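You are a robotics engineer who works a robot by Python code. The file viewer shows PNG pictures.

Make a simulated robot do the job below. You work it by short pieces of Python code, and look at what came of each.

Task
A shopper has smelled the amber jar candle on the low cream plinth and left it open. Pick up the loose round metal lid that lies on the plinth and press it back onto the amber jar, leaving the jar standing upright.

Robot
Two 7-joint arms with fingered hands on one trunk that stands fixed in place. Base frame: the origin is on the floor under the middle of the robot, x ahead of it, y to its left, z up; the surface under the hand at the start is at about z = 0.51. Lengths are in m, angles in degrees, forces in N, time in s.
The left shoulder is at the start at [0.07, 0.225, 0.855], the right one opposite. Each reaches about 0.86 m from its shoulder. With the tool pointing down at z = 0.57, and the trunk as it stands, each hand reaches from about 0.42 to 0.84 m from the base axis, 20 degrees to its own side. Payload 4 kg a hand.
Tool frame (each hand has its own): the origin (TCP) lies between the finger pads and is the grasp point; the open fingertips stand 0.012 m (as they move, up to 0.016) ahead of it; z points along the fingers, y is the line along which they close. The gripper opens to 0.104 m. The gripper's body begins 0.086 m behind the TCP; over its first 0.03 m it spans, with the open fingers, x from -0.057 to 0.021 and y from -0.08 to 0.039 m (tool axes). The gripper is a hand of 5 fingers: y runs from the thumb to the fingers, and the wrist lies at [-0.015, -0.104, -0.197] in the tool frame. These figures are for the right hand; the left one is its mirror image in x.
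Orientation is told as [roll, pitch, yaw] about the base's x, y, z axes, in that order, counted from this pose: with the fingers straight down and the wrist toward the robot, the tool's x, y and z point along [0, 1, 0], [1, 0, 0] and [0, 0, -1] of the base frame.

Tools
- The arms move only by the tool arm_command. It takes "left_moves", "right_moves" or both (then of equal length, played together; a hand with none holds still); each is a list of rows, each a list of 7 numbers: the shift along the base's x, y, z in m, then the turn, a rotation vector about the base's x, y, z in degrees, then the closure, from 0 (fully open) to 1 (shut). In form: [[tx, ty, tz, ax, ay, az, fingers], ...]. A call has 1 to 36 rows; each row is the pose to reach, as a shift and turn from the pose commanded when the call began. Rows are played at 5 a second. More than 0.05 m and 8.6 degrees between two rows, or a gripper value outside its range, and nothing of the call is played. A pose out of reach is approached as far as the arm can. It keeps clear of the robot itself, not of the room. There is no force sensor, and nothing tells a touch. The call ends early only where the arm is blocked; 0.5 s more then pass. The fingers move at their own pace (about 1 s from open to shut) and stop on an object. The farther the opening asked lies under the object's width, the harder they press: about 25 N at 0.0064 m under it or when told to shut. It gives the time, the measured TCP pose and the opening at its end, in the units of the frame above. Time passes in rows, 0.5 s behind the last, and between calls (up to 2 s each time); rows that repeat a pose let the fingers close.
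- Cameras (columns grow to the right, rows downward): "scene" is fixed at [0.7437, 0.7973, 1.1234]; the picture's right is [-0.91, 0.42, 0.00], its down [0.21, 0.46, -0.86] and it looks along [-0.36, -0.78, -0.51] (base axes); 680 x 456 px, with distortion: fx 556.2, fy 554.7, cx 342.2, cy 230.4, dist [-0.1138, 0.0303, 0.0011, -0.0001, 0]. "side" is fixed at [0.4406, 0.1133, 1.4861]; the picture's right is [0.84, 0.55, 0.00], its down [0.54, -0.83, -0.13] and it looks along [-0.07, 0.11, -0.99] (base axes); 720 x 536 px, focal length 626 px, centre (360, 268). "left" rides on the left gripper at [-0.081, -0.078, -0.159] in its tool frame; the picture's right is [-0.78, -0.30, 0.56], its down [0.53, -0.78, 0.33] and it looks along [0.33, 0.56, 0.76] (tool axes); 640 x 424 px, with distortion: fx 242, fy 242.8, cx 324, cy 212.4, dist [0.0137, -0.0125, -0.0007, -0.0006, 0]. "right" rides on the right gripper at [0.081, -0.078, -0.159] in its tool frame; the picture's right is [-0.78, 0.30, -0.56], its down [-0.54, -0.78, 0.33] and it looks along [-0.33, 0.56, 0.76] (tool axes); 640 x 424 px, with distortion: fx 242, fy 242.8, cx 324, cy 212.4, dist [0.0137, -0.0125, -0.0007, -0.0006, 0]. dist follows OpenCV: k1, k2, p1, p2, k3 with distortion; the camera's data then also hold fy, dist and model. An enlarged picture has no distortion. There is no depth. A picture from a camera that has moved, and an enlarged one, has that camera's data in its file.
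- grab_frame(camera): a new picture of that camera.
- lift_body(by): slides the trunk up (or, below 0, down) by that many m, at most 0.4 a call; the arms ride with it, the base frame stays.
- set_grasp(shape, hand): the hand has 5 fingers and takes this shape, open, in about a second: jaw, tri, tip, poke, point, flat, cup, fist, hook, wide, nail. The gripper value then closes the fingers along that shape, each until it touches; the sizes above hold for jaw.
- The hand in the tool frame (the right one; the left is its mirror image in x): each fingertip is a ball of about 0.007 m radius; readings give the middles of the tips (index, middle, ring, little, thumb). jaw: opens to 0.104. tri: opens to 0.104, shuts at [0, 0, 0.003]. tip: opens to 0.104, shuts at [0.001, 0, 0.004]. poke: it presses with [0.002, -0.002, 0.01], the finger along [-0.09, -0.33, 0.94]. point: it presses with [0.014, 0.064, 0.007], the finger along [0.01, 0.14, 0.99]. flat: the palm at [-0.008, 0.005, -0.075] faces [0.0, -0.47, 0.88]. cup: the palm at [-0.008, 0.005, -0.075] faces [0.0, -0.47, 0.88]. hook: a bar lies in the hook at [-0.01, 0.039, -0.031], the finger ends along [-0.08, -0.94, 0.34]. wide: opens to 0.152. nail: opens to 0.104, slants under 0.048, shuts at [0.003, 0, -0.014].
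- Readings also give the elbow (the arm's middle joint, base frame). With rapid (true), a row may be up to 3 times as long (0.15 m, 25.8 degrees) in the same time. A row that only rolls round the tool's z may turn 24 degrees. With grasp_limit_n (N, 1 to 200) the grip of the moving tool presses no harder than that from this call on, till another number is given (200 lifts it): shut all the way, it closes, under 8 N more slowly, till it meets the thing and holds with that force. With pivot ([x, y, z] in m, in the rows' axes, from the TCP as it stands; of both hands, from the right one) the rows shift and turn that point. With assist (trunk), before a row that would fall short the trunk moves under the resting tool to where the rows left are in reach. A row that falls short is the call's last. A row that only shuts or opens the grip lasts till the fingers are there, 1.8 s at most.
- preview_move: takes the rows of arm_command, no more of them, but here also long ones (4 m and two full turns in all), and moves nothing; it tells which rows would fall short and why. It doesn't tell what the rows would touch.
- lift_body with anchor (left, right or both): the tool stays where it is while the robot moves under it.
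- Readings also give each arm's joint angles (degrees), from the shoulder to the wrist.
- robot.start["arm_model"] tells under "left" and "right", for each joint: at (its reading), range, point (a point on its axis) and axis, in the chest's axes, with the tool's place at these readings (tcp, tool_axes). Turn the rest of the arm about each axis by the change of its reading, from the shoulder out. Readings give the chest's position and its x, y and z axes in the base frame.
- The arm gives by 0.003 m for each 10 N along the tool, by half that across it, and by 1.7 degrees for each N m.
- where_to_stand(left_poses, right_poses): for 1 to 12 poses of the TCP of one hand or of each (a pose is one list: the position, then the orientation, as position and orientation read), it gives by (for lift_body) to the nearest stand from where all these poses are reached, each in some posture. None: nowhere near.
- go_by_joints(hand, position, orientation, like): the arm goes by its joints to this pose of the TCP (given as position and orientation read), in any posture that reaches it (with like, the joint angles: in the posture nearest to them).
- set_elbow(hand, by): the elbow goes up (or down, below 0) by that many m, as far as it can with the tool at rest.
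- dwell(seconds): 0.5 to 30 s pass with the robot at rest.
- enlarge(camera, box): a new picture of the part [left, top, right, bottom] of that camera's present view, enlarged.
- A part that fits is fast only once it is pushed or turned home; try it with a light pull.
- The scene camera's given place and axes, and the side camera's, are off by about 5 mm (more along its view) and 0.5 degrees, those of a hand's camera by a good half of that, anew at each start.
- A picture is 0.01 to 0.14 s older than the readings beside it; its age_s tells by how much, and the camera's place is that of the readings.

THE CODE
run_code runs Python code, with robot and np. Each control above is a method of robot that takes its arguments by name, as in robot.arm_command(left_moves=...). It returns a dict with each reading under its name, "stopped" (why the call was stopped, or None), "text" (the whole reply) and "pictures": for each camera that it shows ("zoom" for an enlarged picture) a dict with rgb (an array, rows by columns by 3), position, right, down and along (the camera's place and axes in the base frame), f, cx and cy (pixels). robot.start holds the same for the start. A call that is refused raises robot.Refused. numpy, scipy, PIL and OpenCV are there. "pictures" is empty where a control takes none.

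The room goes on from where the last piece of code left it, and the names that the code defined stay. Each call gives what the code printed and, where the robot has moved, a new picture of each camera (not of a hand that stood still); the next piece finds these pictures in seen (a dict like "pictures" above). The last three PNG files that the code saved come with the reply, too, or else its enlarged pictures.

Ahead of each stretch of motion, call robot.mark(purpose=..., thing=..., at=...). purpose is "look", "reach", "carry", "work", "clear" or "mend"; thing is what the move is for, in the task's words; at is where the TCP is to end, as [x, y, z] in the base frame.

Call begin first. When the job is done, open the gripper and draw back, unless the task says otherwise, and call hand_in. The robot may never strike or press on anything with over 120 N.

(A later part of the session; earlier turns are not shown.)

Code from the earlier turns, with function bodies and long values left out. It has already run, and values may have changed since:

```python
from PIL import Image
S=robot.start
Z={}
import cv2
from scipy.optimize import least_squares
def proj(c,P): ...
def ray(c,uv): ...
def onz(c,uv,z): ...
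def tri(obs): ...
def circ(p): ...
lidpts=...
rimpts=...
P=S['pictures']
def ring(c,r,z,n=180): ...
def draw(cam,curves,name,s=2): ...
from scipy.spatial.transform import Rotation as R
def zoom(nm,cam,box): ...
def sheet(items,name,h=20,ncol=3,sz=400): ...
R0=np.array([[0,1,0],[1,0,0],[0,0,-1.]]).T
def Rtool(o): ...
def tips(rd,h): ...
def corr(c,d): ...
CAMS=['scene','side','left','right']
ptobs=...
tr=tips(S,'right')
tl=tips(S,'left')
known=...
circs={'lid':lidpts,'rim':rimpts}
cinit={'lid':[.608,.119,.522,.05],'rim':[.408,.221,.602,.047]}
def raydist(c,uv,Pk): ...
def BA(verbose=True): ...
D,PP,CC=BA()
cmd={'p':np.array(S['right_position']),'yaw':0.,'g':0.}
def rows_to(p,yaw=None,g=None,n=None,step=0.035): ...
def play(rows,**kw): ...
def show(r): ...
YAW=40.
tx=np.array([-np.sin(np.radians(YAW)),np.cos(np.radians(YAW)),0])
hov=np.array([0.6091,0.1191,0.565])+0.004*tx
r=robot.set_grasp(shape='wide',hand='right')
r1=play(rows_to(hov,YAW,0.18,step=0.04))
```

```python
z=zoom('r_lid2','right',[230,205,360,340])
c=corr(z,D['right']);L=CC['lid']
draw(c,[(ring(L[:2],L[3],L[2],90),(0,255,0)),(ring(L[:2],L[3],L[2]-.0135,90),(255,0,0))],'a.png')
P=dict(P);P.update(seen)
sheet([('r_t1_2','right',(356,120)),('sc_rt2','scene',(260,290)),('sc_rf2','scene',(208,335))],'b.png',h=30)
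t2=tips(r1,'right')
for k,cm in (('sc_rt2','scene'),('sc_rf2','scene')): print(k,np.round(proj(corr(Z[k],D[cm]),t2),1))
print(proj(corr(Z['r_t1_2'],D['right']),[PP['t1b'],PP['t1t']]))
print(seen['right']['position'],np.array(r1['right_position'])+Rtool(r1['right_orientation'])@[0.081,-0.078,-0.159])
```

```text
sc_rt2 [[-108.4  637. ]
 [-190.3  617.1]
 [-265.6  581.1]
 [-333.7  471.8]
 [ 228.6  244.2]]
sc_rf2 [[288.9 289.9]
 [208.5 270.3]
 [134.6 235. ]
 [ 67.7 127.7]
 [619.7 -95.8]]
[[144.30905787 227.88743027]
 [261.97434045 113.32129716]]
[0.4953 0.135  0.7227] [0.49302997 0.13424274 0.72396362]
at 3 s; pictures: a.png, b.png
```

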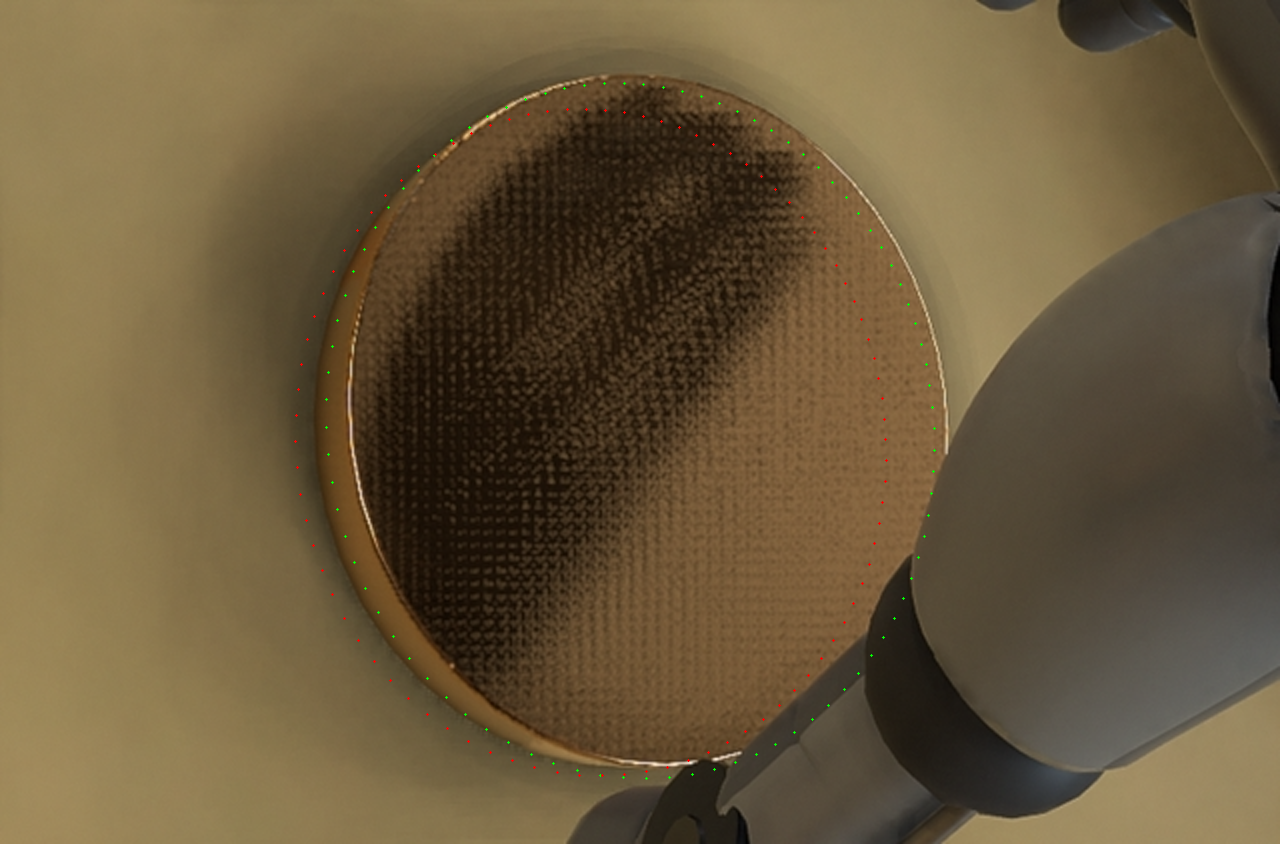

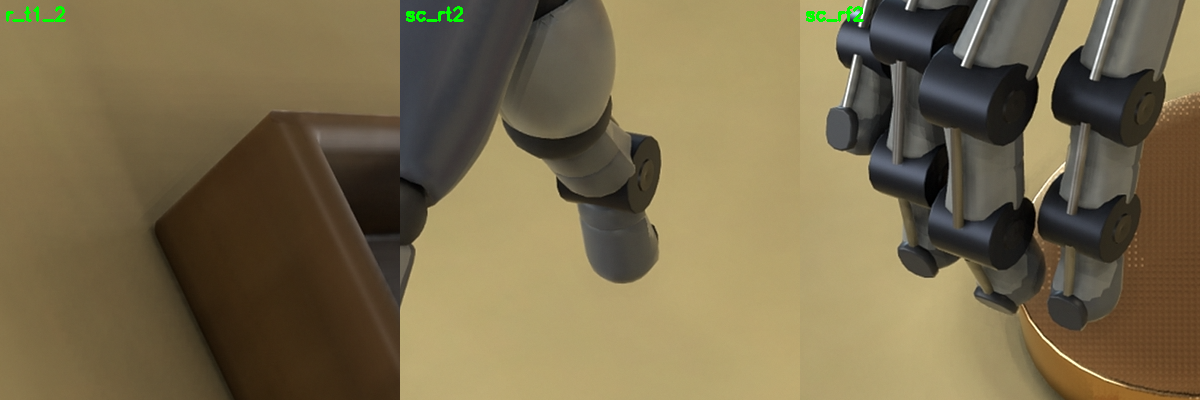

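```python
g=robot.grab_frame(camera='right');print(g['text']);print(g.keys())
c=g['pictures']['right'];print({a:b for a,b in c.items() if a!='rgb'})
print({a:b for a,b in Z['r_lid2'].items() if a!='rgb'})
def camtool(c,rd,h='right'):
    Rt=Rtool(rd[h+'_orientation'])
    return np.round(Rt.T@(c['position']-rd[h+'_position']),4),np.round(Rt.T@np.c_[c['right'],c['down'],c['along']],4).T.tolist()
print(camtool(S['pictures']['right'],S));print(camtool(c,r1))
h2=lambda pts:[((u+.5)/2-.5,(v+.5)/2-.5) for u,v in pts]
lidpts['r_lid2']=h2([(349,400),(356,315),(385,235),(440,160),(510,104),(600,76),(660,77),(740,99),(830,160),(890,236),(930,325),(946,430),(735,755),(660,764),(590,755),(515,720),(452,665),(395,582),(362,500)])
ptobs['t1b'].append(('r_t1_2',(155,229),1.));ptobs['t1t'].append(('r_t1_2',(272,113),1.2))
known+=[('sc_rt2',(221,246),t2[4],1.),('sc_rf2',(286,289),t2[0],1.)]
D,PP,CC=BA()
```

```text
taken
dict_keys(['stopped', 'text', 'taken', 'pictures'])
{'position': array([0.4953, 0.135 , 0.7227]), 'right': array([ 0.7264, -0.4042,  0.5558]), 'down': array([-0.2503, -0.9088, -0.3337]), 'along': array([ 0.6401,  0.1033, -0.7614]), 'f': 242.0, 'cx': 324.0, 'cy': 212.4, 'fy': 242.8, 'dist': array([ 0.0137, -0.0125, -0.0007, -0.0006,  0.    ]), 'model': 'radial', 'age_s': 0.046}
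{'position': array([0.4953, 0.135 , 0.7227]), 'right': array([ 0.7264, -0.4042,  0.5558]), 'down': array([-0.2503, -0.9088, -0.3337]), 'along': array([ 0.6401,  0.1033, -0.7614]), 'f': 761.1, 'cx': 410.7, 'cy': 23.0, 'age_s': 0.046, 'cam': 'right'}
(array([ 0.0815, -0.0776, -0.1571]), [[-0.7755, 0.297, -0.5572], [-0.536, -0.7759, 0.3326], [-0.3336, 0.5566, 0.7609]])
(array([ 0.0801, -0.0758, -0.1577]), [[-0.7776, 0.2949, -0.5553], [-0.5326, -0.7784, 0.3323], [-0.3343, 0.5543, 0.7624]])
cost 93.2160177720419 219
scene [ 1.9 -1.1  7.1] [-0.23 -0.29  0.5 ]
side [ 1.5 -1.7 -0.7] [ 0.06 -0.04 -0.05]
left [-0.4 -1.3 -2.7] [ 0.13 -0.25 -0.33]
right [-1.5 -0.7 -2.5] [0.09 0.23 0.19]
pc [0.3484 0.3829 0.5094]
t1b [0.7903 0.2794 0.5119]
t1t [0.7906 0.2797 0.5485]
t2b [ 0.7902 -0.017   0.5119]
t2t [ 0.7902 -0.0175  0.549 ]
wick [0.4101 0.2222 0.5855]
lid [0.6092 0.1212 0.5251 0.0495] [0.0005 0.0006 0.0008 0.0001]
rim [0.4102 0.2224 0.6026 0.0464] [0.0005 0.0006 0.001  0.0001]
at 3 s; pictures: none, as the robot has not moved
```

```python
gp=np.array([0.6092,0.1205,0.523])+0.004*tx
robot.mark(purpose='reach',thing='round metal lid',at=[float(v) for v in gp])
rows=rows_to(gp,g=0.22,n=5)
b=rows[-1][:6]
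rows+=[b+[0.27],b+[0.32],b+[0.37],b+[0.42],b+[0.42]]
r2=play(rows,grasp_limit_n=20)
z=zoom('r_g1','right',[230,150,410,380])
Image.fromarray(z['rgb']).save('a.png')
z=zoom('sc_g1','scene',[180,290,300,385])
Image.fromarray(z['rgb']).save('b.png')
```

```text
stopped None t 6.5 cmd [0.6066 0.1236 0.523 ]
right_position [0.608, 0.1244, 0.5265]
right_orientation [0.1, -0.4, 40.1]
right_grip_width 0.0955
right_fingertips [[0.0055, 0.056, 0.0038], [-0.0109, 0.0568, 0.004], [-0.0275, 0.0521, -0.0003], [-0.0424, 0.0493, -0.0154], [-0.0002, -0.0521, 0.0045]]
right_joint angles [64.4, 2.2, -74.2, 67.4, 46.2, -58.0, 24.8]
right_elbow [0.3688, -0.2172, 0.7186]
chest position [-0.0005, 0.0008, 0.8552]
at 6 s; pictures: scene, right, side, a.png, b.png
```

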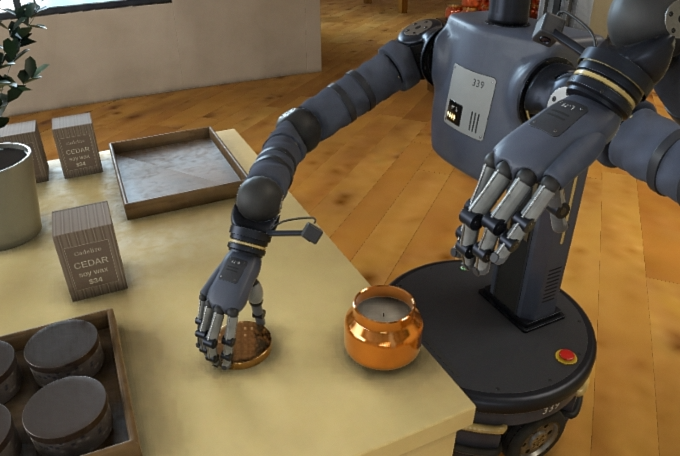

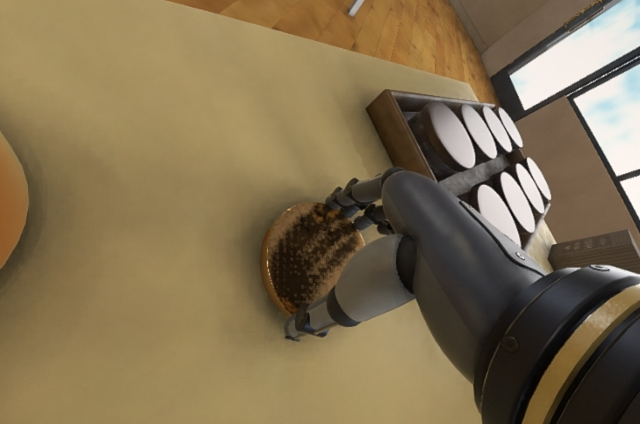

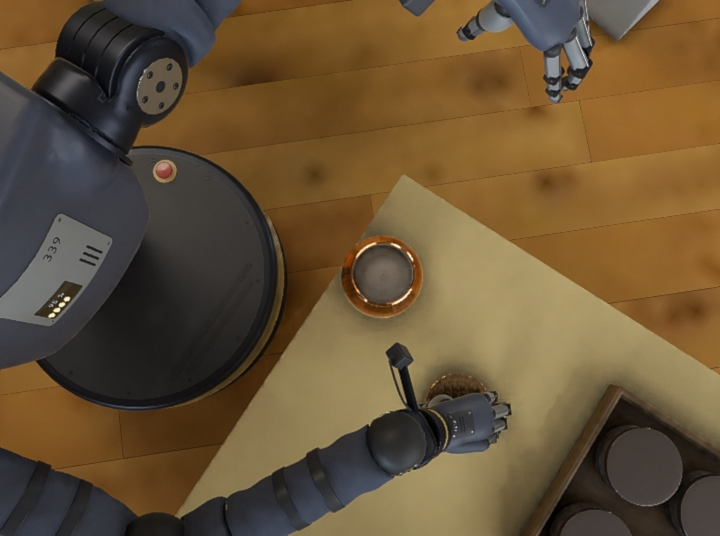

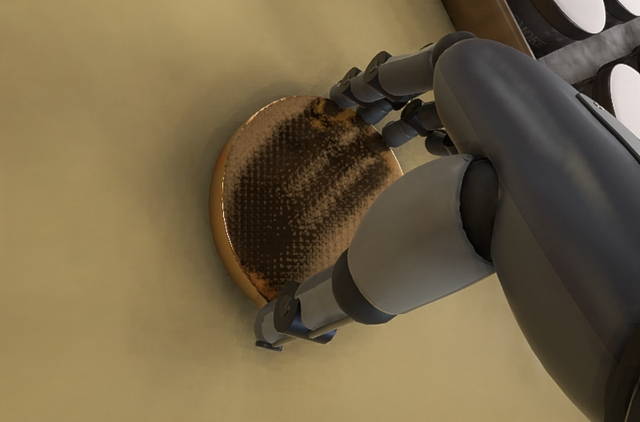

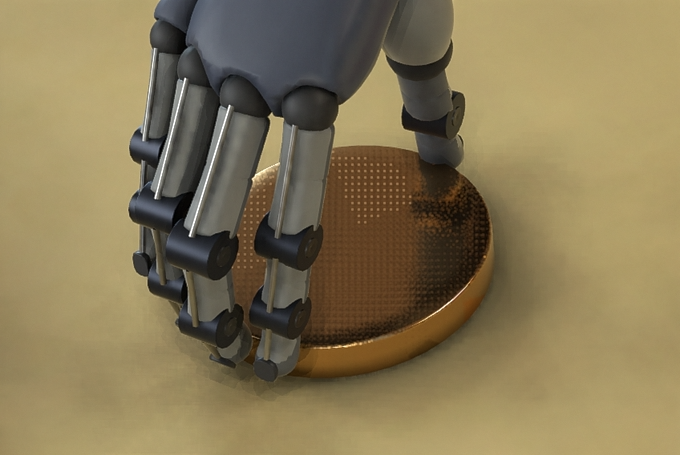

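```python
z=zoom('r_g2','right',[245,185,385,335])
c=corr(z,D['right']);L=CC['lid']
draw(c,[(ring(L[:2],L[3],L[2],90),(0,255,0)),(ring(L[:2],L[3],L[2]-.0135,90),(255,0,0))],'a.png')
z=zoom('sc_g2','scene',[195,305,285,380])
c=corr(z,D['scene']);t3=tips(r2,'right')
draw(c,[(ring(L[:2],L[3],L[2],90),(0,255,0)),(ring(L[:2],L[3],L[2]-.0135,90),(255,0,0)),(t3,(0,255,255))],'b.png')
print(t3,proj(c,t3)*2)
print(camtool(Z['r_g2'],r2))
```

```text
[[0.64730785 0.16469922 0.52310065]
 [0.65848438 0.15267111 0.52287762]
 [0.6655638  0.13692118 0.52711572]
 [0.67295598 0.12363243 0.54216978]
 [0.56829636 0.09071524 0.52163604]] [[506.78289648 729.80168231]
 [396.32521584 696.82319161]
 [307.65027873 610.0427359 ]
 [210.50807847 474.45404074]
 [928.09640704 214.58277403]]
(array([ 0.0811, -0.0775, -0.1587]), [[-0.7766, 0.2952, -0.5566], [-0.5342, -0.7769, 0.3332], [-0.334, 0.5561, 0.761]])
at 6 s; pictures: a.png, b.png
```

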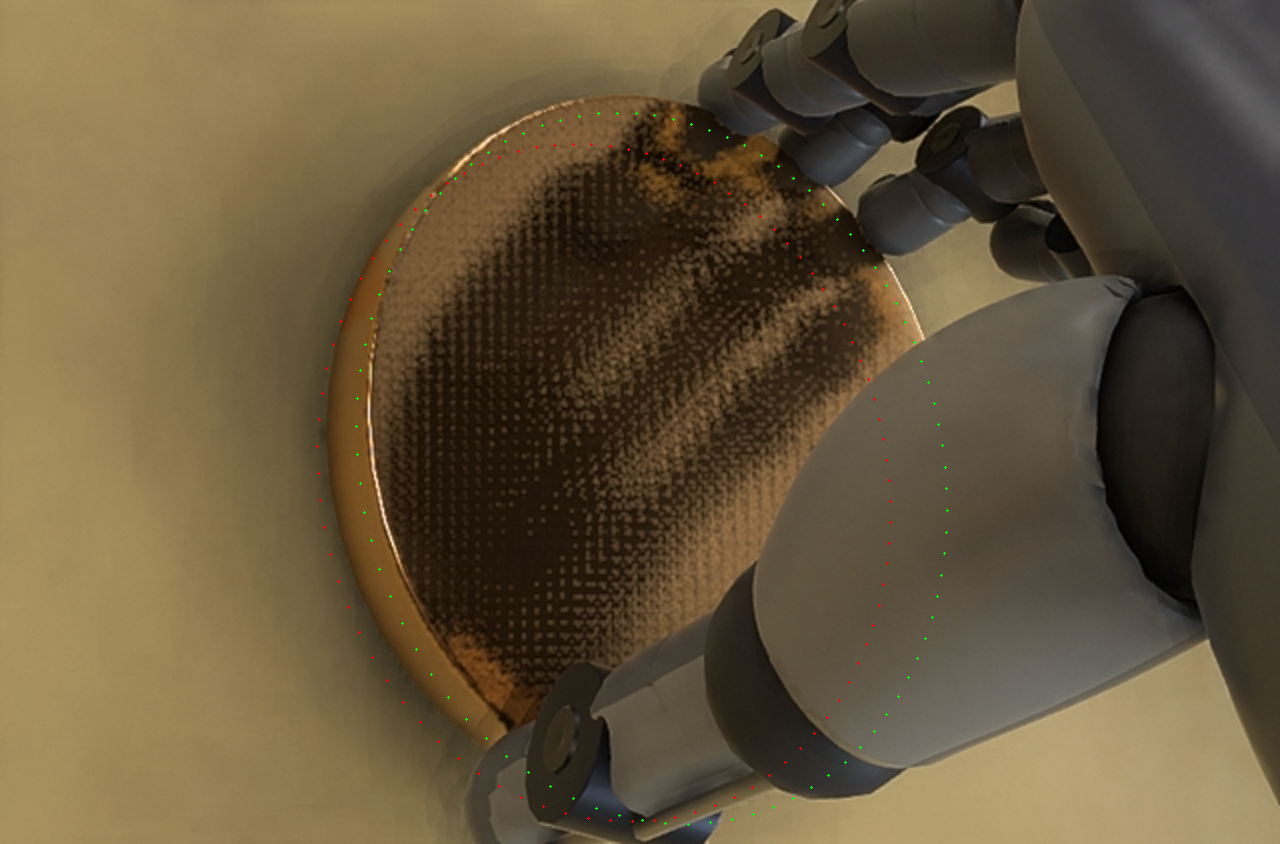

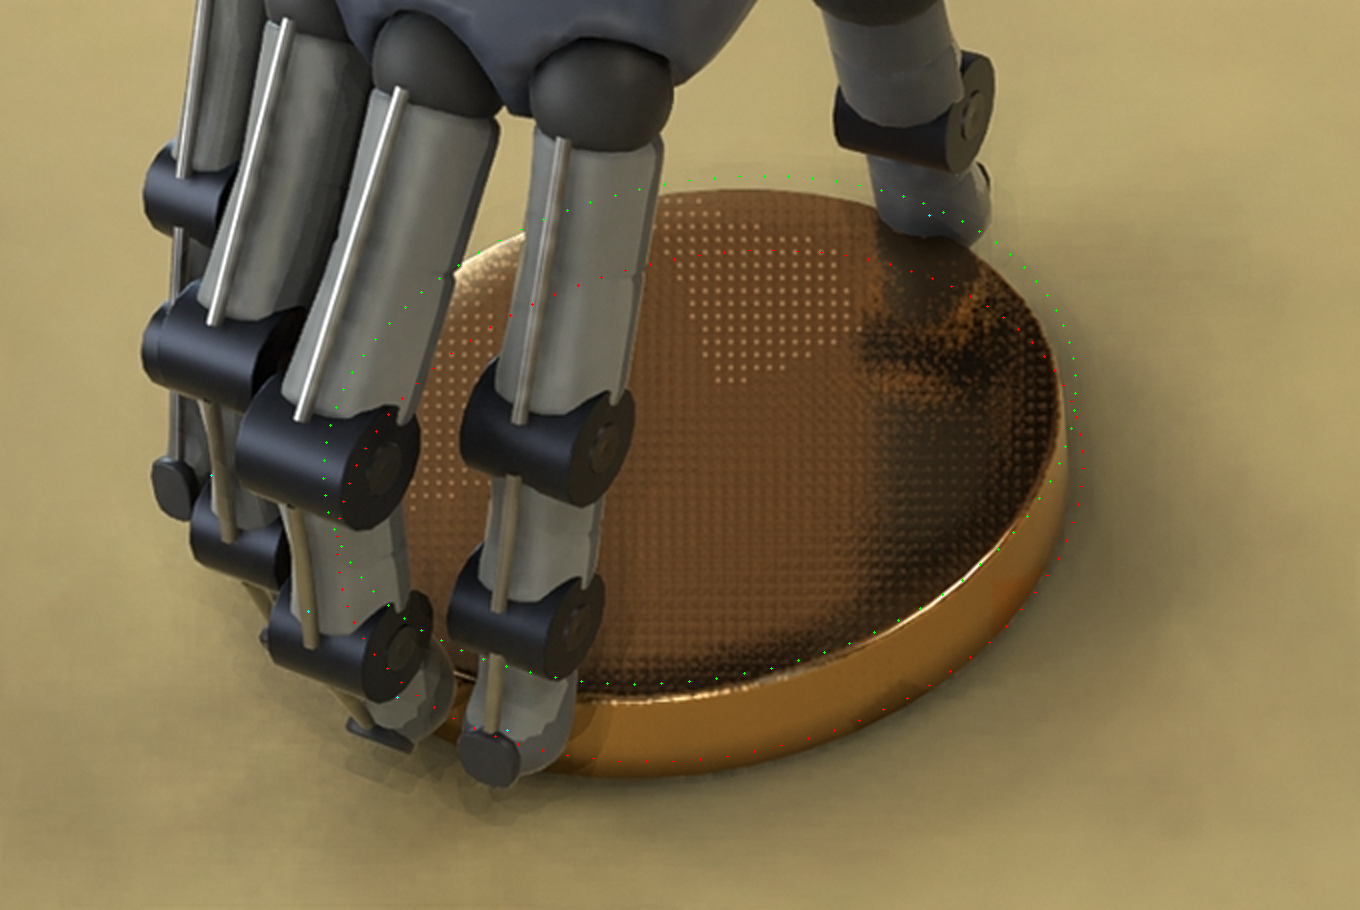

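```python
robot.mark(purpose='carry',thing='round metal lid',at=[0.407,0.224,0.63])
r3=play(rows_to(cmd['p']+[0,0,0.025],n=4))
z=zoom('r_g3','right',[245,185,385,335]);Image.fromarray(cv2.resize(z['rgb'],None,fx=2,fy=2,interpolation=cv2.INTER_CUBIC)).save('a.png')
z=zoom('sc_g3','scene',[190,290,280,365]);Image.fromarray(cv2.resize(z['rgb'],None,fx=2,fy=2,interpolation=cv2.INTER_CUBIC)).save('b.png')
```

```text
stopped None t 7.8 cmd [0.6066 0.1236 0.548 ]
right_position [0.6067, 0.1253, 0.5473]
right_orientation [0.1, -0.1, 40.1]
right_grip_width 0.0854
right_fingertips [[0.0065, 0.0507, 0.0041], [-0.0116, 0.0498, 0.0025], [-0.0271, 0.0512, 0.0001], [-0.0415, 0.0499, -0.0152], [-0.0004, -0.0506, 0.0034]]
right_joint angles [66.0, 2.3, -73.1, 68.8, 47.2, -60.6, 24.9]
right_elbow [0.3736, -0.2181, 0.7293]
chest position [0.0001, 0.0009, 0.8552]
at 8 s; pictures: scene, right, side, a.png, b.png
```

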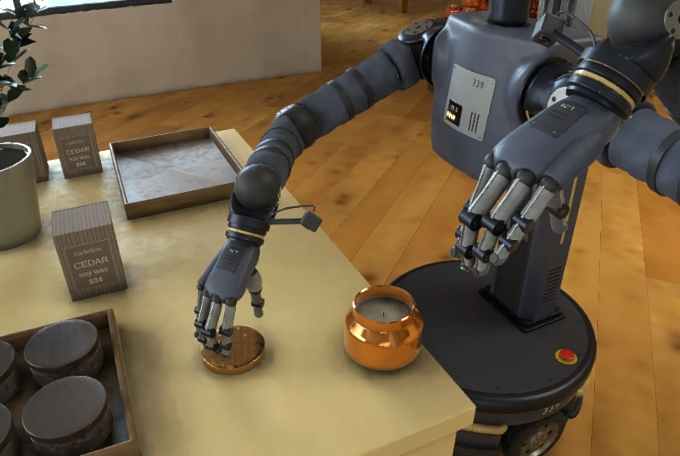

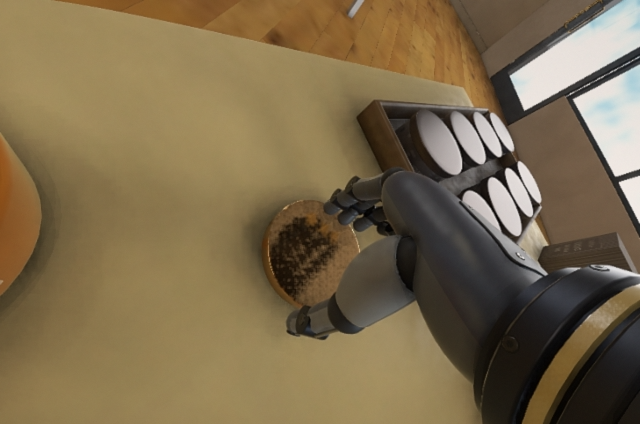

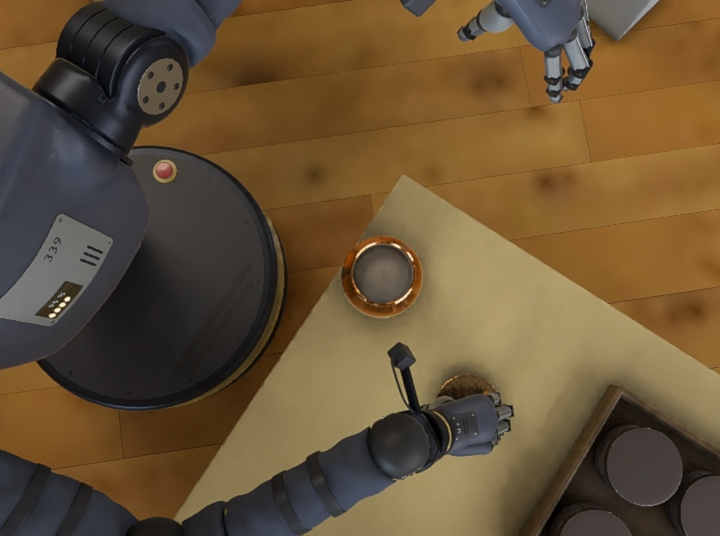

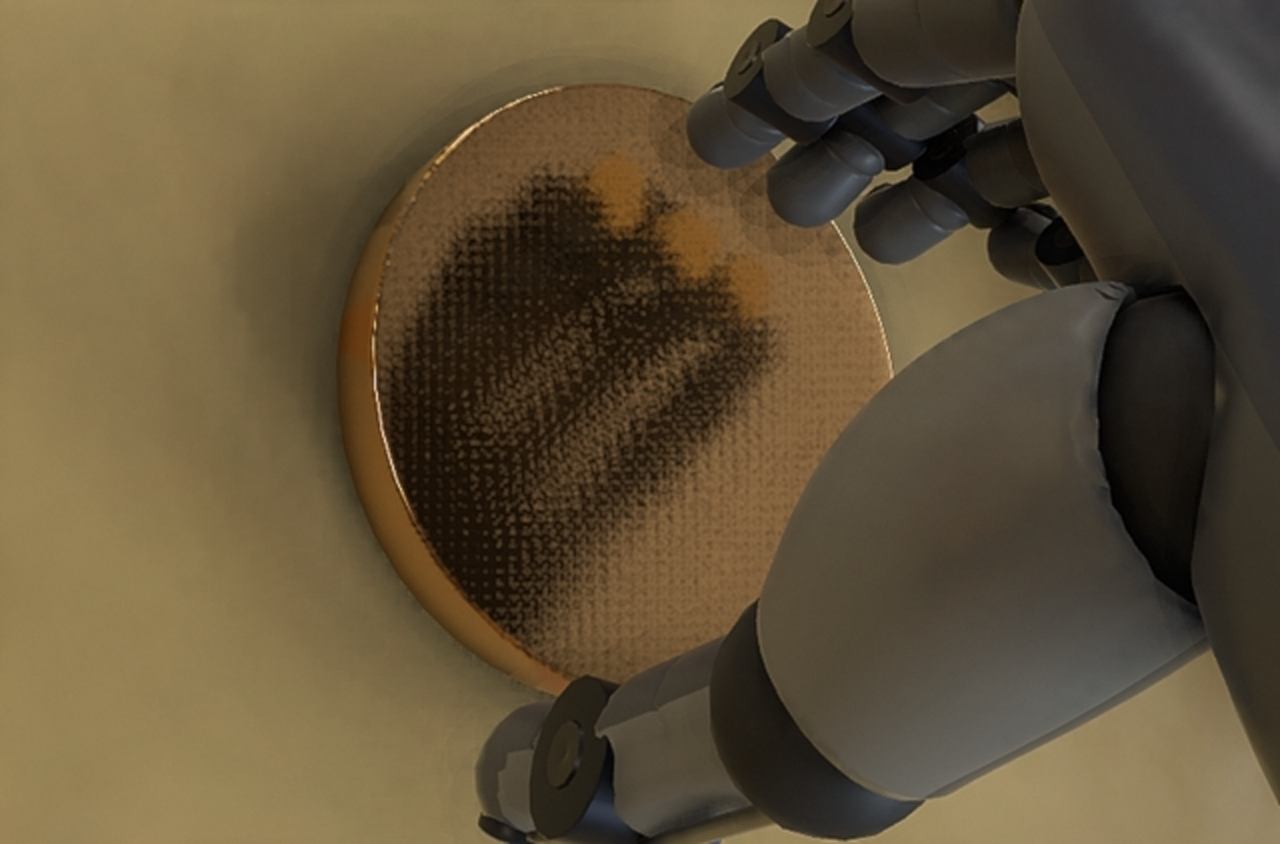

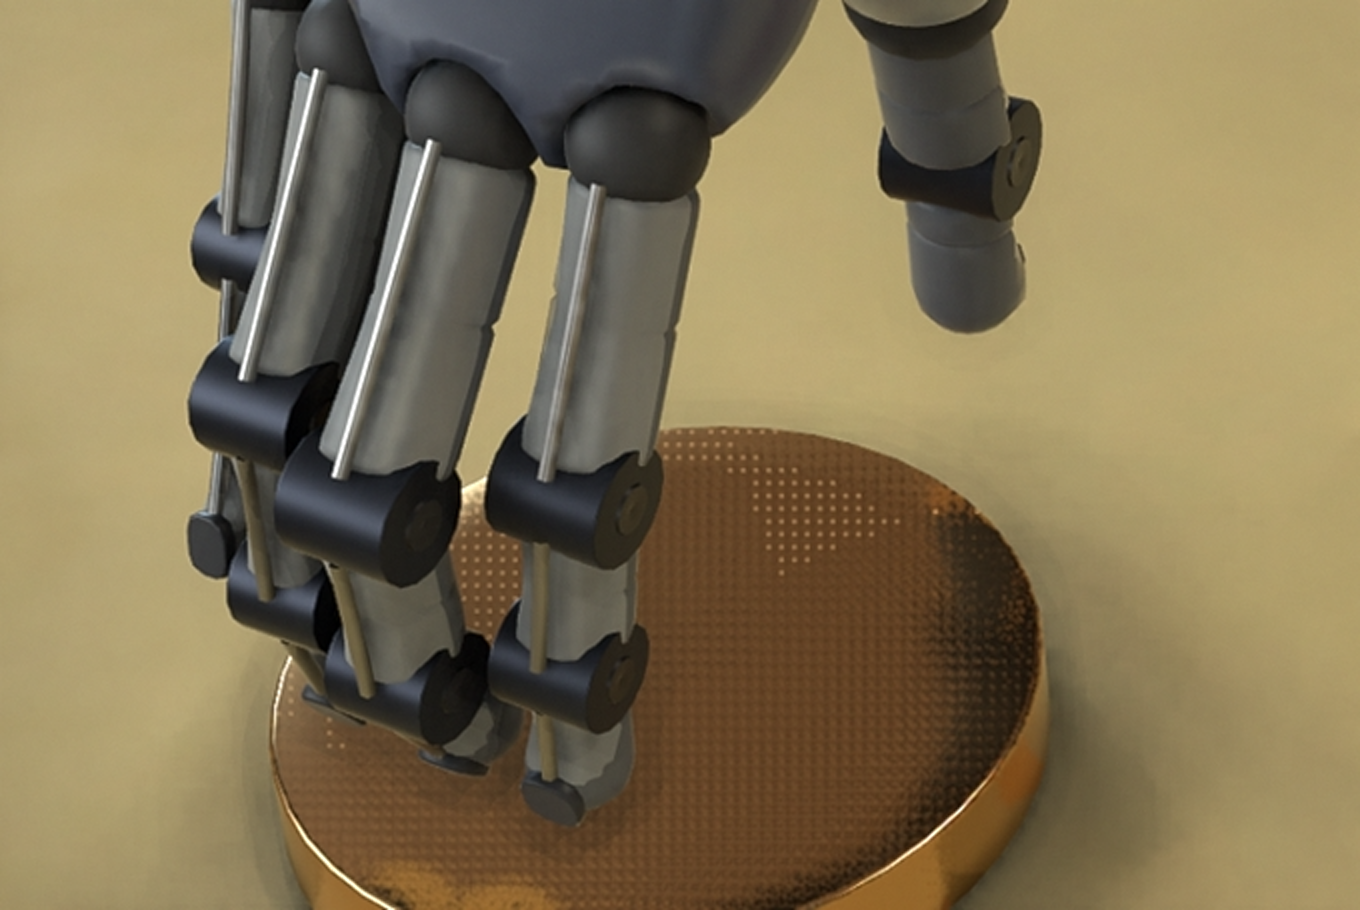

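```python
for k,cp,yw,rd in [('r_lid',S['right_position'],0,S),('r_lid2',hov,40,r1),('r_g2',gp,40,r2),('r_g3',gp+[0,0,.025],40,r3)]:
    c=Z[k];nom=np.array(cp)+Rtool([0,0,yw])@[0.081,-0.078,-0.159]
    M=np.c_[c['right'],c['down'],c['along']]
    print(k,np.round((c['position']-nom)*1e3,1),np.round((np.array(rd['right_position'])-cp)*1e3,1),np.round(Rtool([0,0,yw]).T@M,4).T.tolist())
up=lambda z,n: Image.fromarray(cv2.resize(z['rgb'],None,fx=2,fy=2,interpolation=cv2.INTER_CUBIC)).save(n)
up(zoom('sc_g4','scene',[185,300,290,385]),'a.png')
up(zoom('sd_g4','side',[425,360,535,465]),'b.png')
up(zoom('l_g4','left',[470,50,610,170]),'c.png')
```

```text
r_lid [ 0.4  0.5 -1.9] [0. 0. 0.] [[-0.7755, 0.297, -0.5572], [-0.536, -0.7759, 0.3326], [-0.3336, 0.5566, 0.7609]]
r_lid2 [ 0.6  0.9 -1.3] [-1.4  0.7  0.1] [[-0.7766, 0.2966, -0.5558], [-0.5353, -0.7759, 0.3337], [-0.3323, 0.5567, 0.7614]]
r_g2 [1.  0.1 2.8] [1.4 0.8 3.5] [[-0.777, 0.2927, -0.5573], [-0.535, -0.7737, 0.3395], [-0.3317, 0.5619, 0.7577]]
r_g3 [ 0.8  1.3 -1.3] [ 0.1  1.7 -0.7] [[-0.7769, 0.2969, -0.5553], [-0.5357, -0.7752, 0.3349], [-0.3311, 0.5576, 0.7613]]
at 8 s; pictures: a.png, b.png, c.png
```

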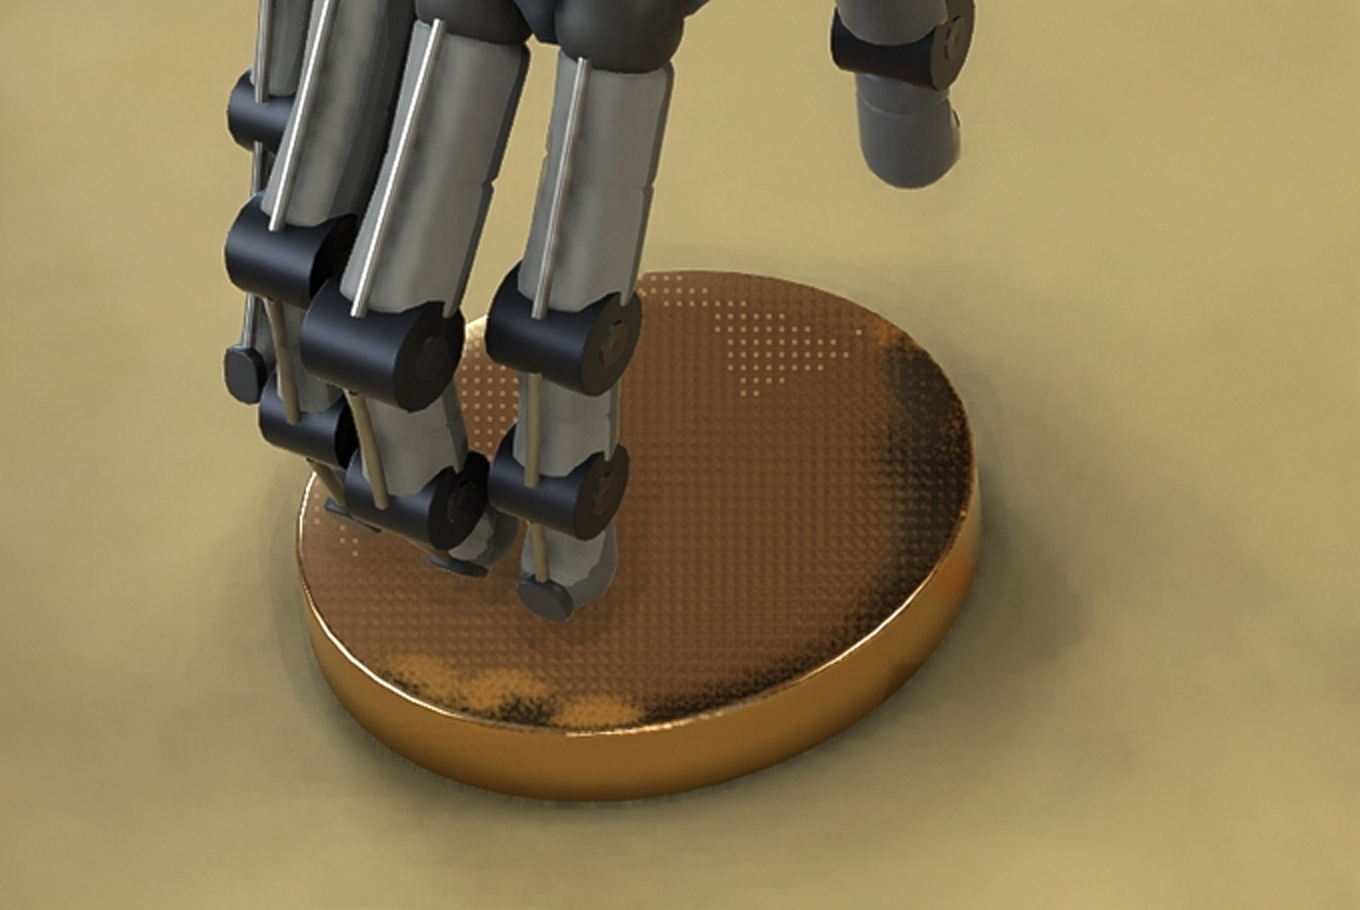

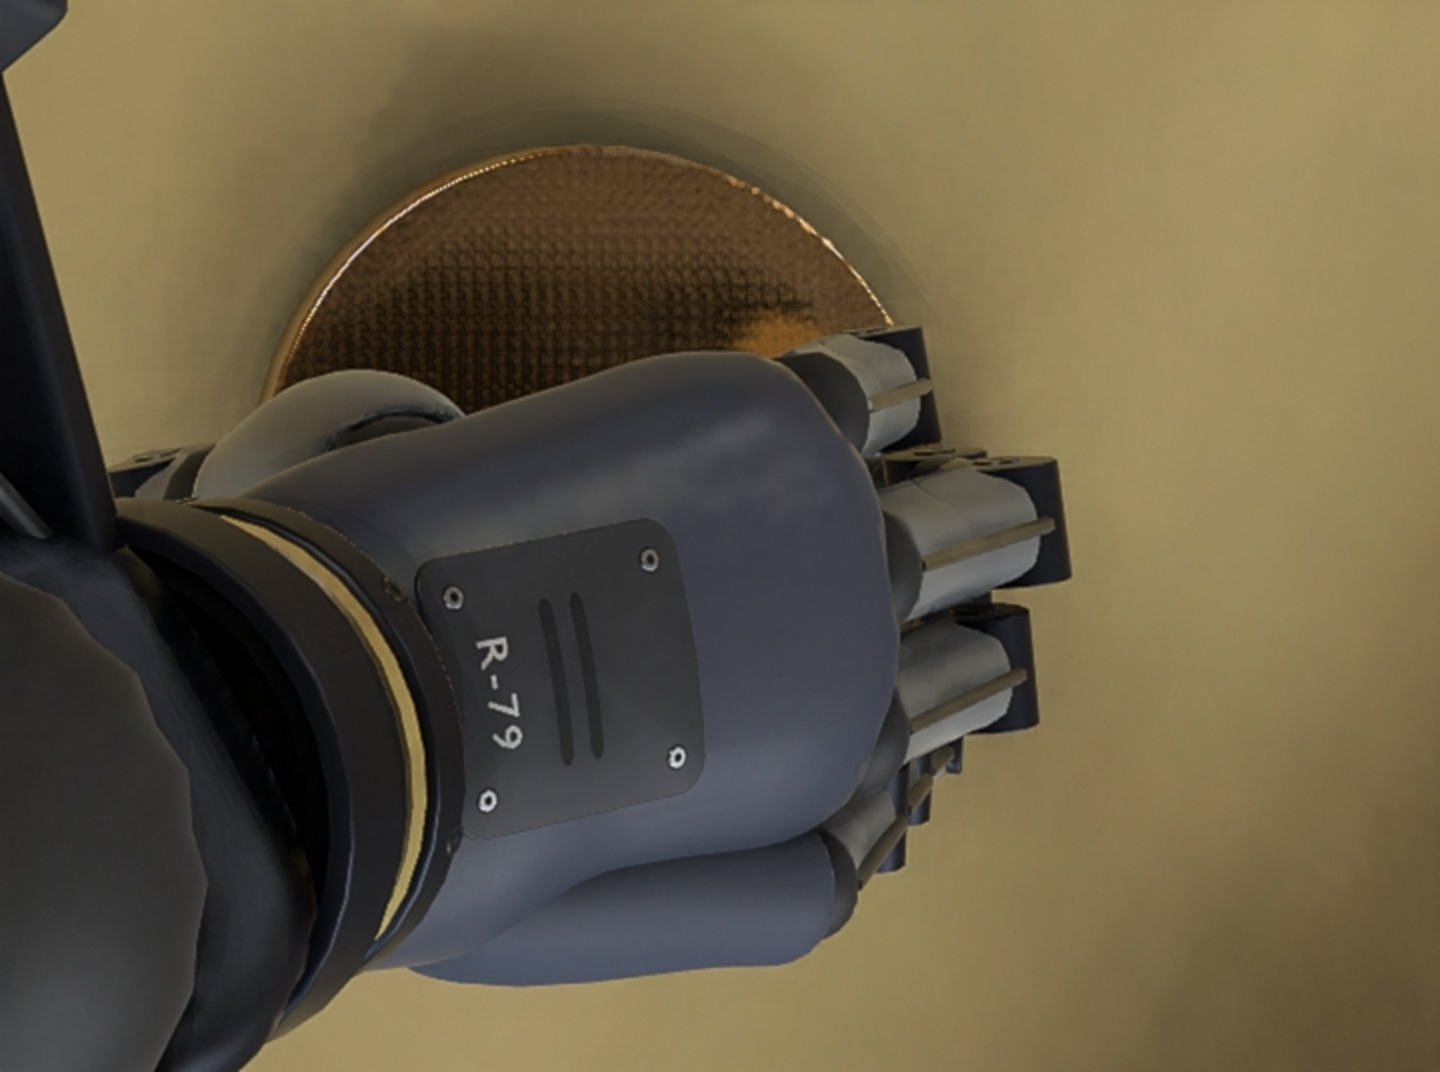

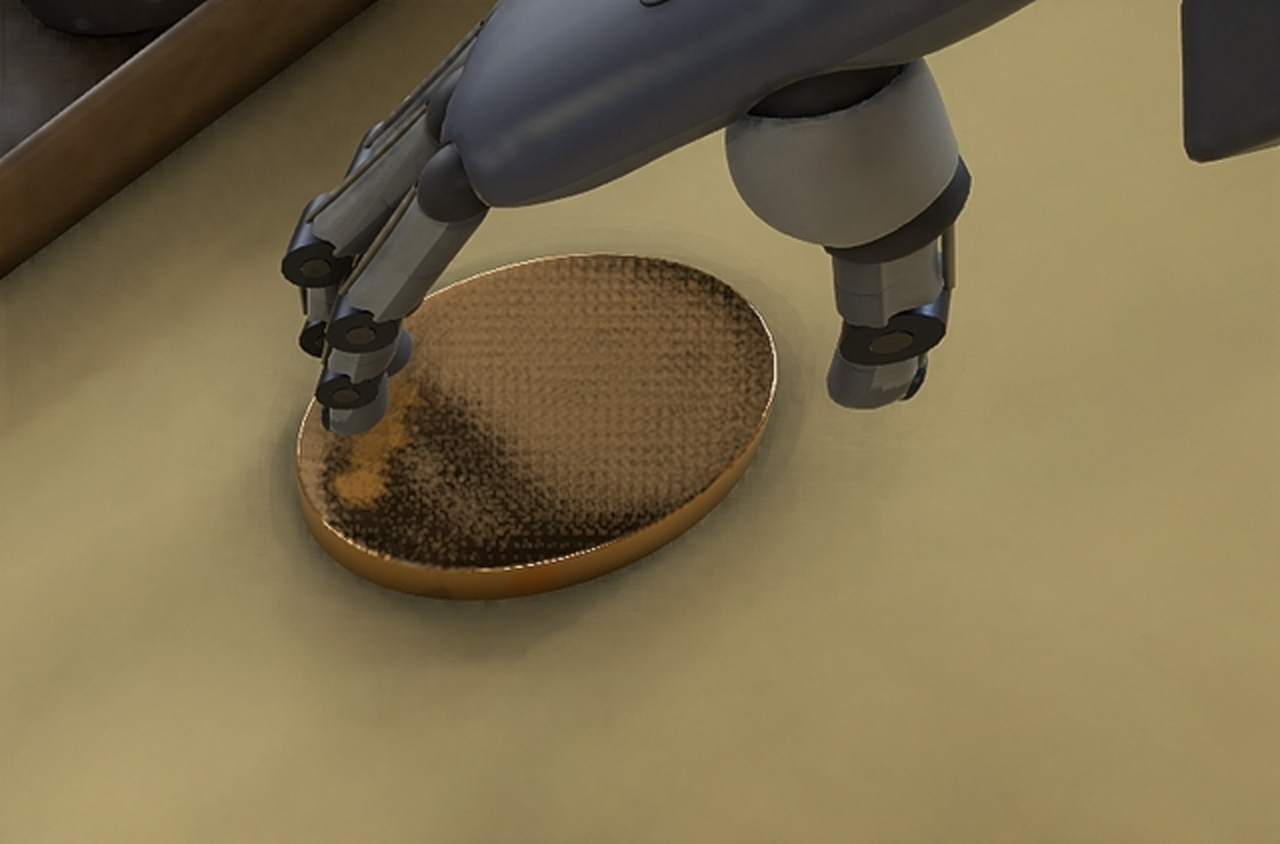

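```python
h1=lambda p:h2([p])[0]
lids={'lid':lidpts,
'lid2':{'r_g2':h2([(370,410),(376,320),(400,240),(435,190),(490,137),(570,102),(630,96),(690,105),(890,268),(920,335),(480,695),(430,625),(395,550),(376,480)]),
        'sc_g2':h2([(750,189),(680,192),(850,200),(1000,273),(1045,335),(1060,410),(1035,500),(985,565),(920,612),(850,648),(740,687),(650,702),(590,702),(470,258),(520,235)])},
'lid3':{'r_g3':h2([(374,370),(378,290),(398,220),(435,165),(480,122),(550,89),(610,84),(680,98),(835,225),(870,290),(889,370),(550,668),(500,630),(440,560),(400,490),(380,425)]),
        'sc_g4':h2([(299,540),(308,485),(475,320),(650,272),(720,270),(800,283),(880,318),(940,370),(970,430),(972,490),(945,555),(890,618),(800,678),(700,715),(590,735),(500,727),(420,700),(355,657),(312,595)]),
        'sd_g4':h2([(278,385),(300,330),(345,265),(400,214),(470,175),(540,152),(600,146),(670,156),(740,183),(800,220),(850,268),(890,322)]),
        'l_g4':h2([(298,455),(312,405),(430,295),(510,267),(600,254),(670,261),(730,288),(765,325),(777,370),(765,415),(725,468),(670,513),(590,551),(500,569),(430,567),(370,550),(322,517),(303,485)])}}
# tool poses from the hand camera's (low-noise) poses
def M_(c):
    M=np.c_[c['right'],c['down'],c['along']];U,_,Vt=np.linalg.svd(M);return U@Vt
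stops=[('r_lid',S),('r_lid2',r1),('r_g2',r2),('r_g3',r3)]
mt=np.mean([Rtool(rd['right_orientation']).T@(Z[k]['position']-rd['right_position']) for k,rd in stops],0)
mR=R.from_matrix([Rtool(rd['right_orientation']).T@M_(Z[k]) for k,rd in stops]).mean().as_matrix()
def toolpose(c):
    Rt=M_(c)@mR.T;return c['position']-Rt@mt,Rt
for k,rd in stops: print(k,np.round(toolpose(Z[k])[0],4),rd['right_position'])
def tips2(k,rd):
    p,Rt=toolpose(Z[k]);return p+np.array(rd['right_fingertips'])@Rt.T
T0,T1,T2,T3=[tips2(k,rd) for k,rd in stops]
tipobs={'th0':(T0[4],[('sc_rt',(214,230),.7),('r_th',(160,230),1.2)]),
'ix0':(T0[0],[('sc_rf',(232,262),.7),('r_f',(120,197),1.)]),
'th1':(T1[4],[('sc_rt2',(221,246),.6)]),'ix1':(T1[0],[('sc_rf2',(286,289),1.)]),
'th2':(T2[4],[('sc_g2',h1((933,202)),.8),('r_g2',h1((527,795)),1.2)]),
'ix2':(T2[0],[('sc_g2',h1((519,720)),.8),('r_g2',h1((739,94)),.7)]),
'rg2':(T2[2],[('r_g2',h1((898,214)),.5)]),'lt2':(T2[3],[('r_g2',h1((1028,245)),.7)]),
'th3':(T3[4],[('sc_g4',h1((909,140)),.5),('r_g3',h1((535,768)),1.),('l_g4',h1((868,377)),.8)]),
'ix3':(T3[0],[('sc_g4',h1((566,560)),.8),('r_g3',h1((727,127)),.5),('l_g4',h1((356,408)),.8)]),
'md3':(T3[1],[('r_g3',h1((808,186)),.5)]),'rg3':(T3[2],[('r_g3',h1((894,224)),.5)]),
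'lth':(tl[4],[('sd_lt',(167,227),1.),('l_th',(232,222),1.5)]),'lix':(tl[0],[('sd_lf',(118,315),1.),('l_f',(270,205),1.5)])}
def BA2():
    pn=list(ptobs);tn=list(tipobs);ln=list(lids)
    x0=np.r_[np.zeros(24),np.concatenate([PP[n] for n in pn]),np.concatenate([tipobs[n][0] for n in tn]),np.tile([.61,.125],len(ln)),[.524,.0496],CC['rim']]
    def unpack(x):
        D={c:x[6*i:6*i+6] for i,c in enumerate(CAMS)};o=24
        Q={}
        for n in pn+tn: Q[n]=x[o:o+3];o+=3
        C={}
        for n in ln: C[n]=np.r_[x[o:o+2],x[-6:-4]];o+=2
        C['rim']=x[-4:]
        return D,Q,C
    def f(x):
        D,Q,C=unpack(x);res=[];cache={}
        def cam(k):
            if k not in cache: cache[k]=corr(Z[k],D[Z[k]['cam']])
            return cache[k]
        for c in CAMS:
            s=1 if c in('scene','side') else .55
            res+= list(D[c]/(s*np.array([.004,.004,.006,.006,.006,.006])))
        for n in pn:
            for k,uv,s in ptobs[n]: res+=list(raydist(cam(k),uv,Q[n])/(s*1e-3))
        for n in tn:
            res+=list((Q[n]-tipobs[n][0])/(.001 if n in('lth','lix') else .0007))
            for k,uv,s in tipobs[n][1]: res+=list(raydist(cam(k),uv,Q[n])/(s*1e-3))
        for n,obs in list(lids.items())+[('rim',rimpts)]:
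            cc=C[n]
            for k,v in obs.items():
                p=onz(cam(k),v,cc[2]);res+=list((np.linalg.norm(p[:,:2]-cc[:2],axis=1)-cc[3])/0.0007)
        res.append((Q['t1b'][2]-Q['t2b'][2])/.0005)
        res.append((C['lid'][2]-0.0135-Q['t1b'][2])/.001)
        res+=list((Q['wick'][:2]-C['rim'][:2])/.0005)
        return np.array(res)
    s=least_squares(f,x0,x_scale=.001)
    D,Q,C=unpack(s.x);sd=np.sqrt(np.diag(np.linalg.inv(s.jac.T@s.jac)));_,QS,CS=unpack(sd)
    print('cost',2*s.cost,len(s.fun))
    for c in CAMS: print(c,np.round(D[c][:3]*1e3,1),np.round(np.degrees(D[c][3:]),2))
    for n in pn+tn: print(n,np.round(Q[n],4),np.round((Q[n]-tipobs[n][0])*1e3,1) if n in tn else '')
    for n in C: print(n,np.round(C[n],4),np.round(CS[n],4))
    return D,Q,C
D,PP,CC=BA2()
```

```text
r_lid [0.6095 0.0134 0.8043] [0.6098, 0.0128, 0.8051]
r_lid2 [0.6063 0.1229 0.5647] [0.6051, 0.1229, 0.5651]
r_g2 [0.6076 0.1243 0.5273] [0.608, 0.1244, 0.5265]
r_g3 [0.6066 0.125  0.5477] [0.6067, 0.1253, 0.5473]
cost 159.10218768131844 383
scene [ 1.8 -0.6  7.1] [-0.24 -0.26  0.53]
side [ 1.4 -1.2 -1.9] [ 0.1  -0.06 -0.  ]
left [-0.5 -1.1 -2.7] [ 0.13 -0.23 -0.25]
right [-1.  -0.  -2.2] [0.07 0.2  0.28]
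pc [0.3481 0.3832 0.5084] 
t1b [0.7908 0.279  0.5109] 
t1t [0.7911 0.2792 0.5478] 
t2b [ 0.7901 -0.0177  0.511 ] 
t2t [ 0.7903 -0.0183  0.5478] 
wick [0.4099 0.2221 0.5844] 
th0 [0.5503 0.0136 0.802 ] [ 0.2  0.1 -0.1]
ix0 [0.6672 0.0195 0.8014] [-0.3  0.3  0.1]
th1 [0.5565 0.0807 0.5659] [ 0.1 -0.1  0. ]
ix1 [0.6532 0.1711 0.5667] [-0.4 -0.1  0.1]
th2 [0.5676 0.0907 0.5225] [-0.3  0.1  0.1]
ix2 [0.6465 0.1652 0.5241] [-0.3  0.5  0.2]
rg2 [0.6652 0.137  0.528 ] [0.  0.2 0. ]
lt2 [0.6728 0.1237 0.5433] [0.3 0.1 0.3]
th3 [0.5692 0.0929 0.5438] [ 1.   0.7 -0.4]
ix3 [0.6417 0.1621 0.5437] [ 0.5 -0.6  0. ]
md3 [0.6516 0.1482 0.5447] [-0.5 -0.1 -0.5]
rg3 [0.6631 0.1369 0.5475] [-0.1 -0.5 -0.2]
lth [0.3506 0.4581 0.846 ] [-0.2  0.4  0.2]
lix [0.4684 0.4526 0.8452] [ 0.7 -0.   0.1]
lid [0.6093 0.1208 0.5242 0.0496] [0.0003 0.0003 0.0004 0.0001]
lid2 [0.6124 0.1228 0.5242 0.0496] [0.0004 0.0004 0.0004 0.0001]
lid3 [0.6251 0.1302 0.5242 0.0496] [0.0004 0.0003 0.0004 0.0001]
rim [0.4099 0.2223 0.6015 0.0465] [0.0004 0.0005 0.0008 0.0001]
at 8 s; pictures: none, as the robot has not moved
```

```python
gp=np.r_[CC['lid3'][:2],0.5212]+0.004*tx-[0,0.001,0]
robot.mark(purpose='mend',thing='round metal lid',at=[float(v) for v in gp])
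d=gp-cmd['p']
rows=[[d[0]*a,d[1]*a,d[2]*b,0,0,0,g] for a,b,g in [(.25,0,.30),(.7,.08,.22),(1,.3,.22),(1,.65,.22),(1,.92,.22),(1,1,.22),(1,1,.30),(1,1,.42),(1,1,.42)]]
rows=[[float(v) for v in r] for r in rows]
r4=play(rows,grasp_limit_n=6)
up(zoom('r_g5','right',[245,185,385,335]),'a.png')
up(zoom('sc_g5','scene',[185,300,290,385]),'b.png')
up(zoom('l_g5','left',[480,65,590,155]),'c.png')
print(toolpose(Z['r_g5'])[0],tips2('r_g5',r4))
```

```text
stopped None t 10.9 cmd [0.6225 0.1323 0.5212]
right_position [0.6235, 0.1333, 0.5223]
right_orientation [0.0, -0.2, 40.2]
right_grip_width 0.1011
right_fingertips [[0.0051, 0.0531, 0.0035], [-0.0104, 0.0534, 0.0037], [-0.0264, 0.0483, -0.0001], [-0.0429, 0.0484, -0.0148], [-0.0005, -0.0593, 0.0015]]
right_joint angles [64.9, -1.4, -73.1, 60.1, 47.3, -56.0, 21.0]
right_elbow [0.3721, -0.197, 0.7226]
chest position [-0.0001, 0.0009, 0.8552]
[0.62387418 0.1338721  0.52193813] [[0.66122531 0.17198632 0.51876492]
 [0.67143815 0.16032292 0.51855688]
 [0.67782506 0.1447817  0.52231555]
 [0.68846561 0.13215879 0.53700538]
 [0.57883883 0.09530603 0.5200766 ]]
at 11 s; pictures: scene, right, side, a.png, b.png, c.png
```

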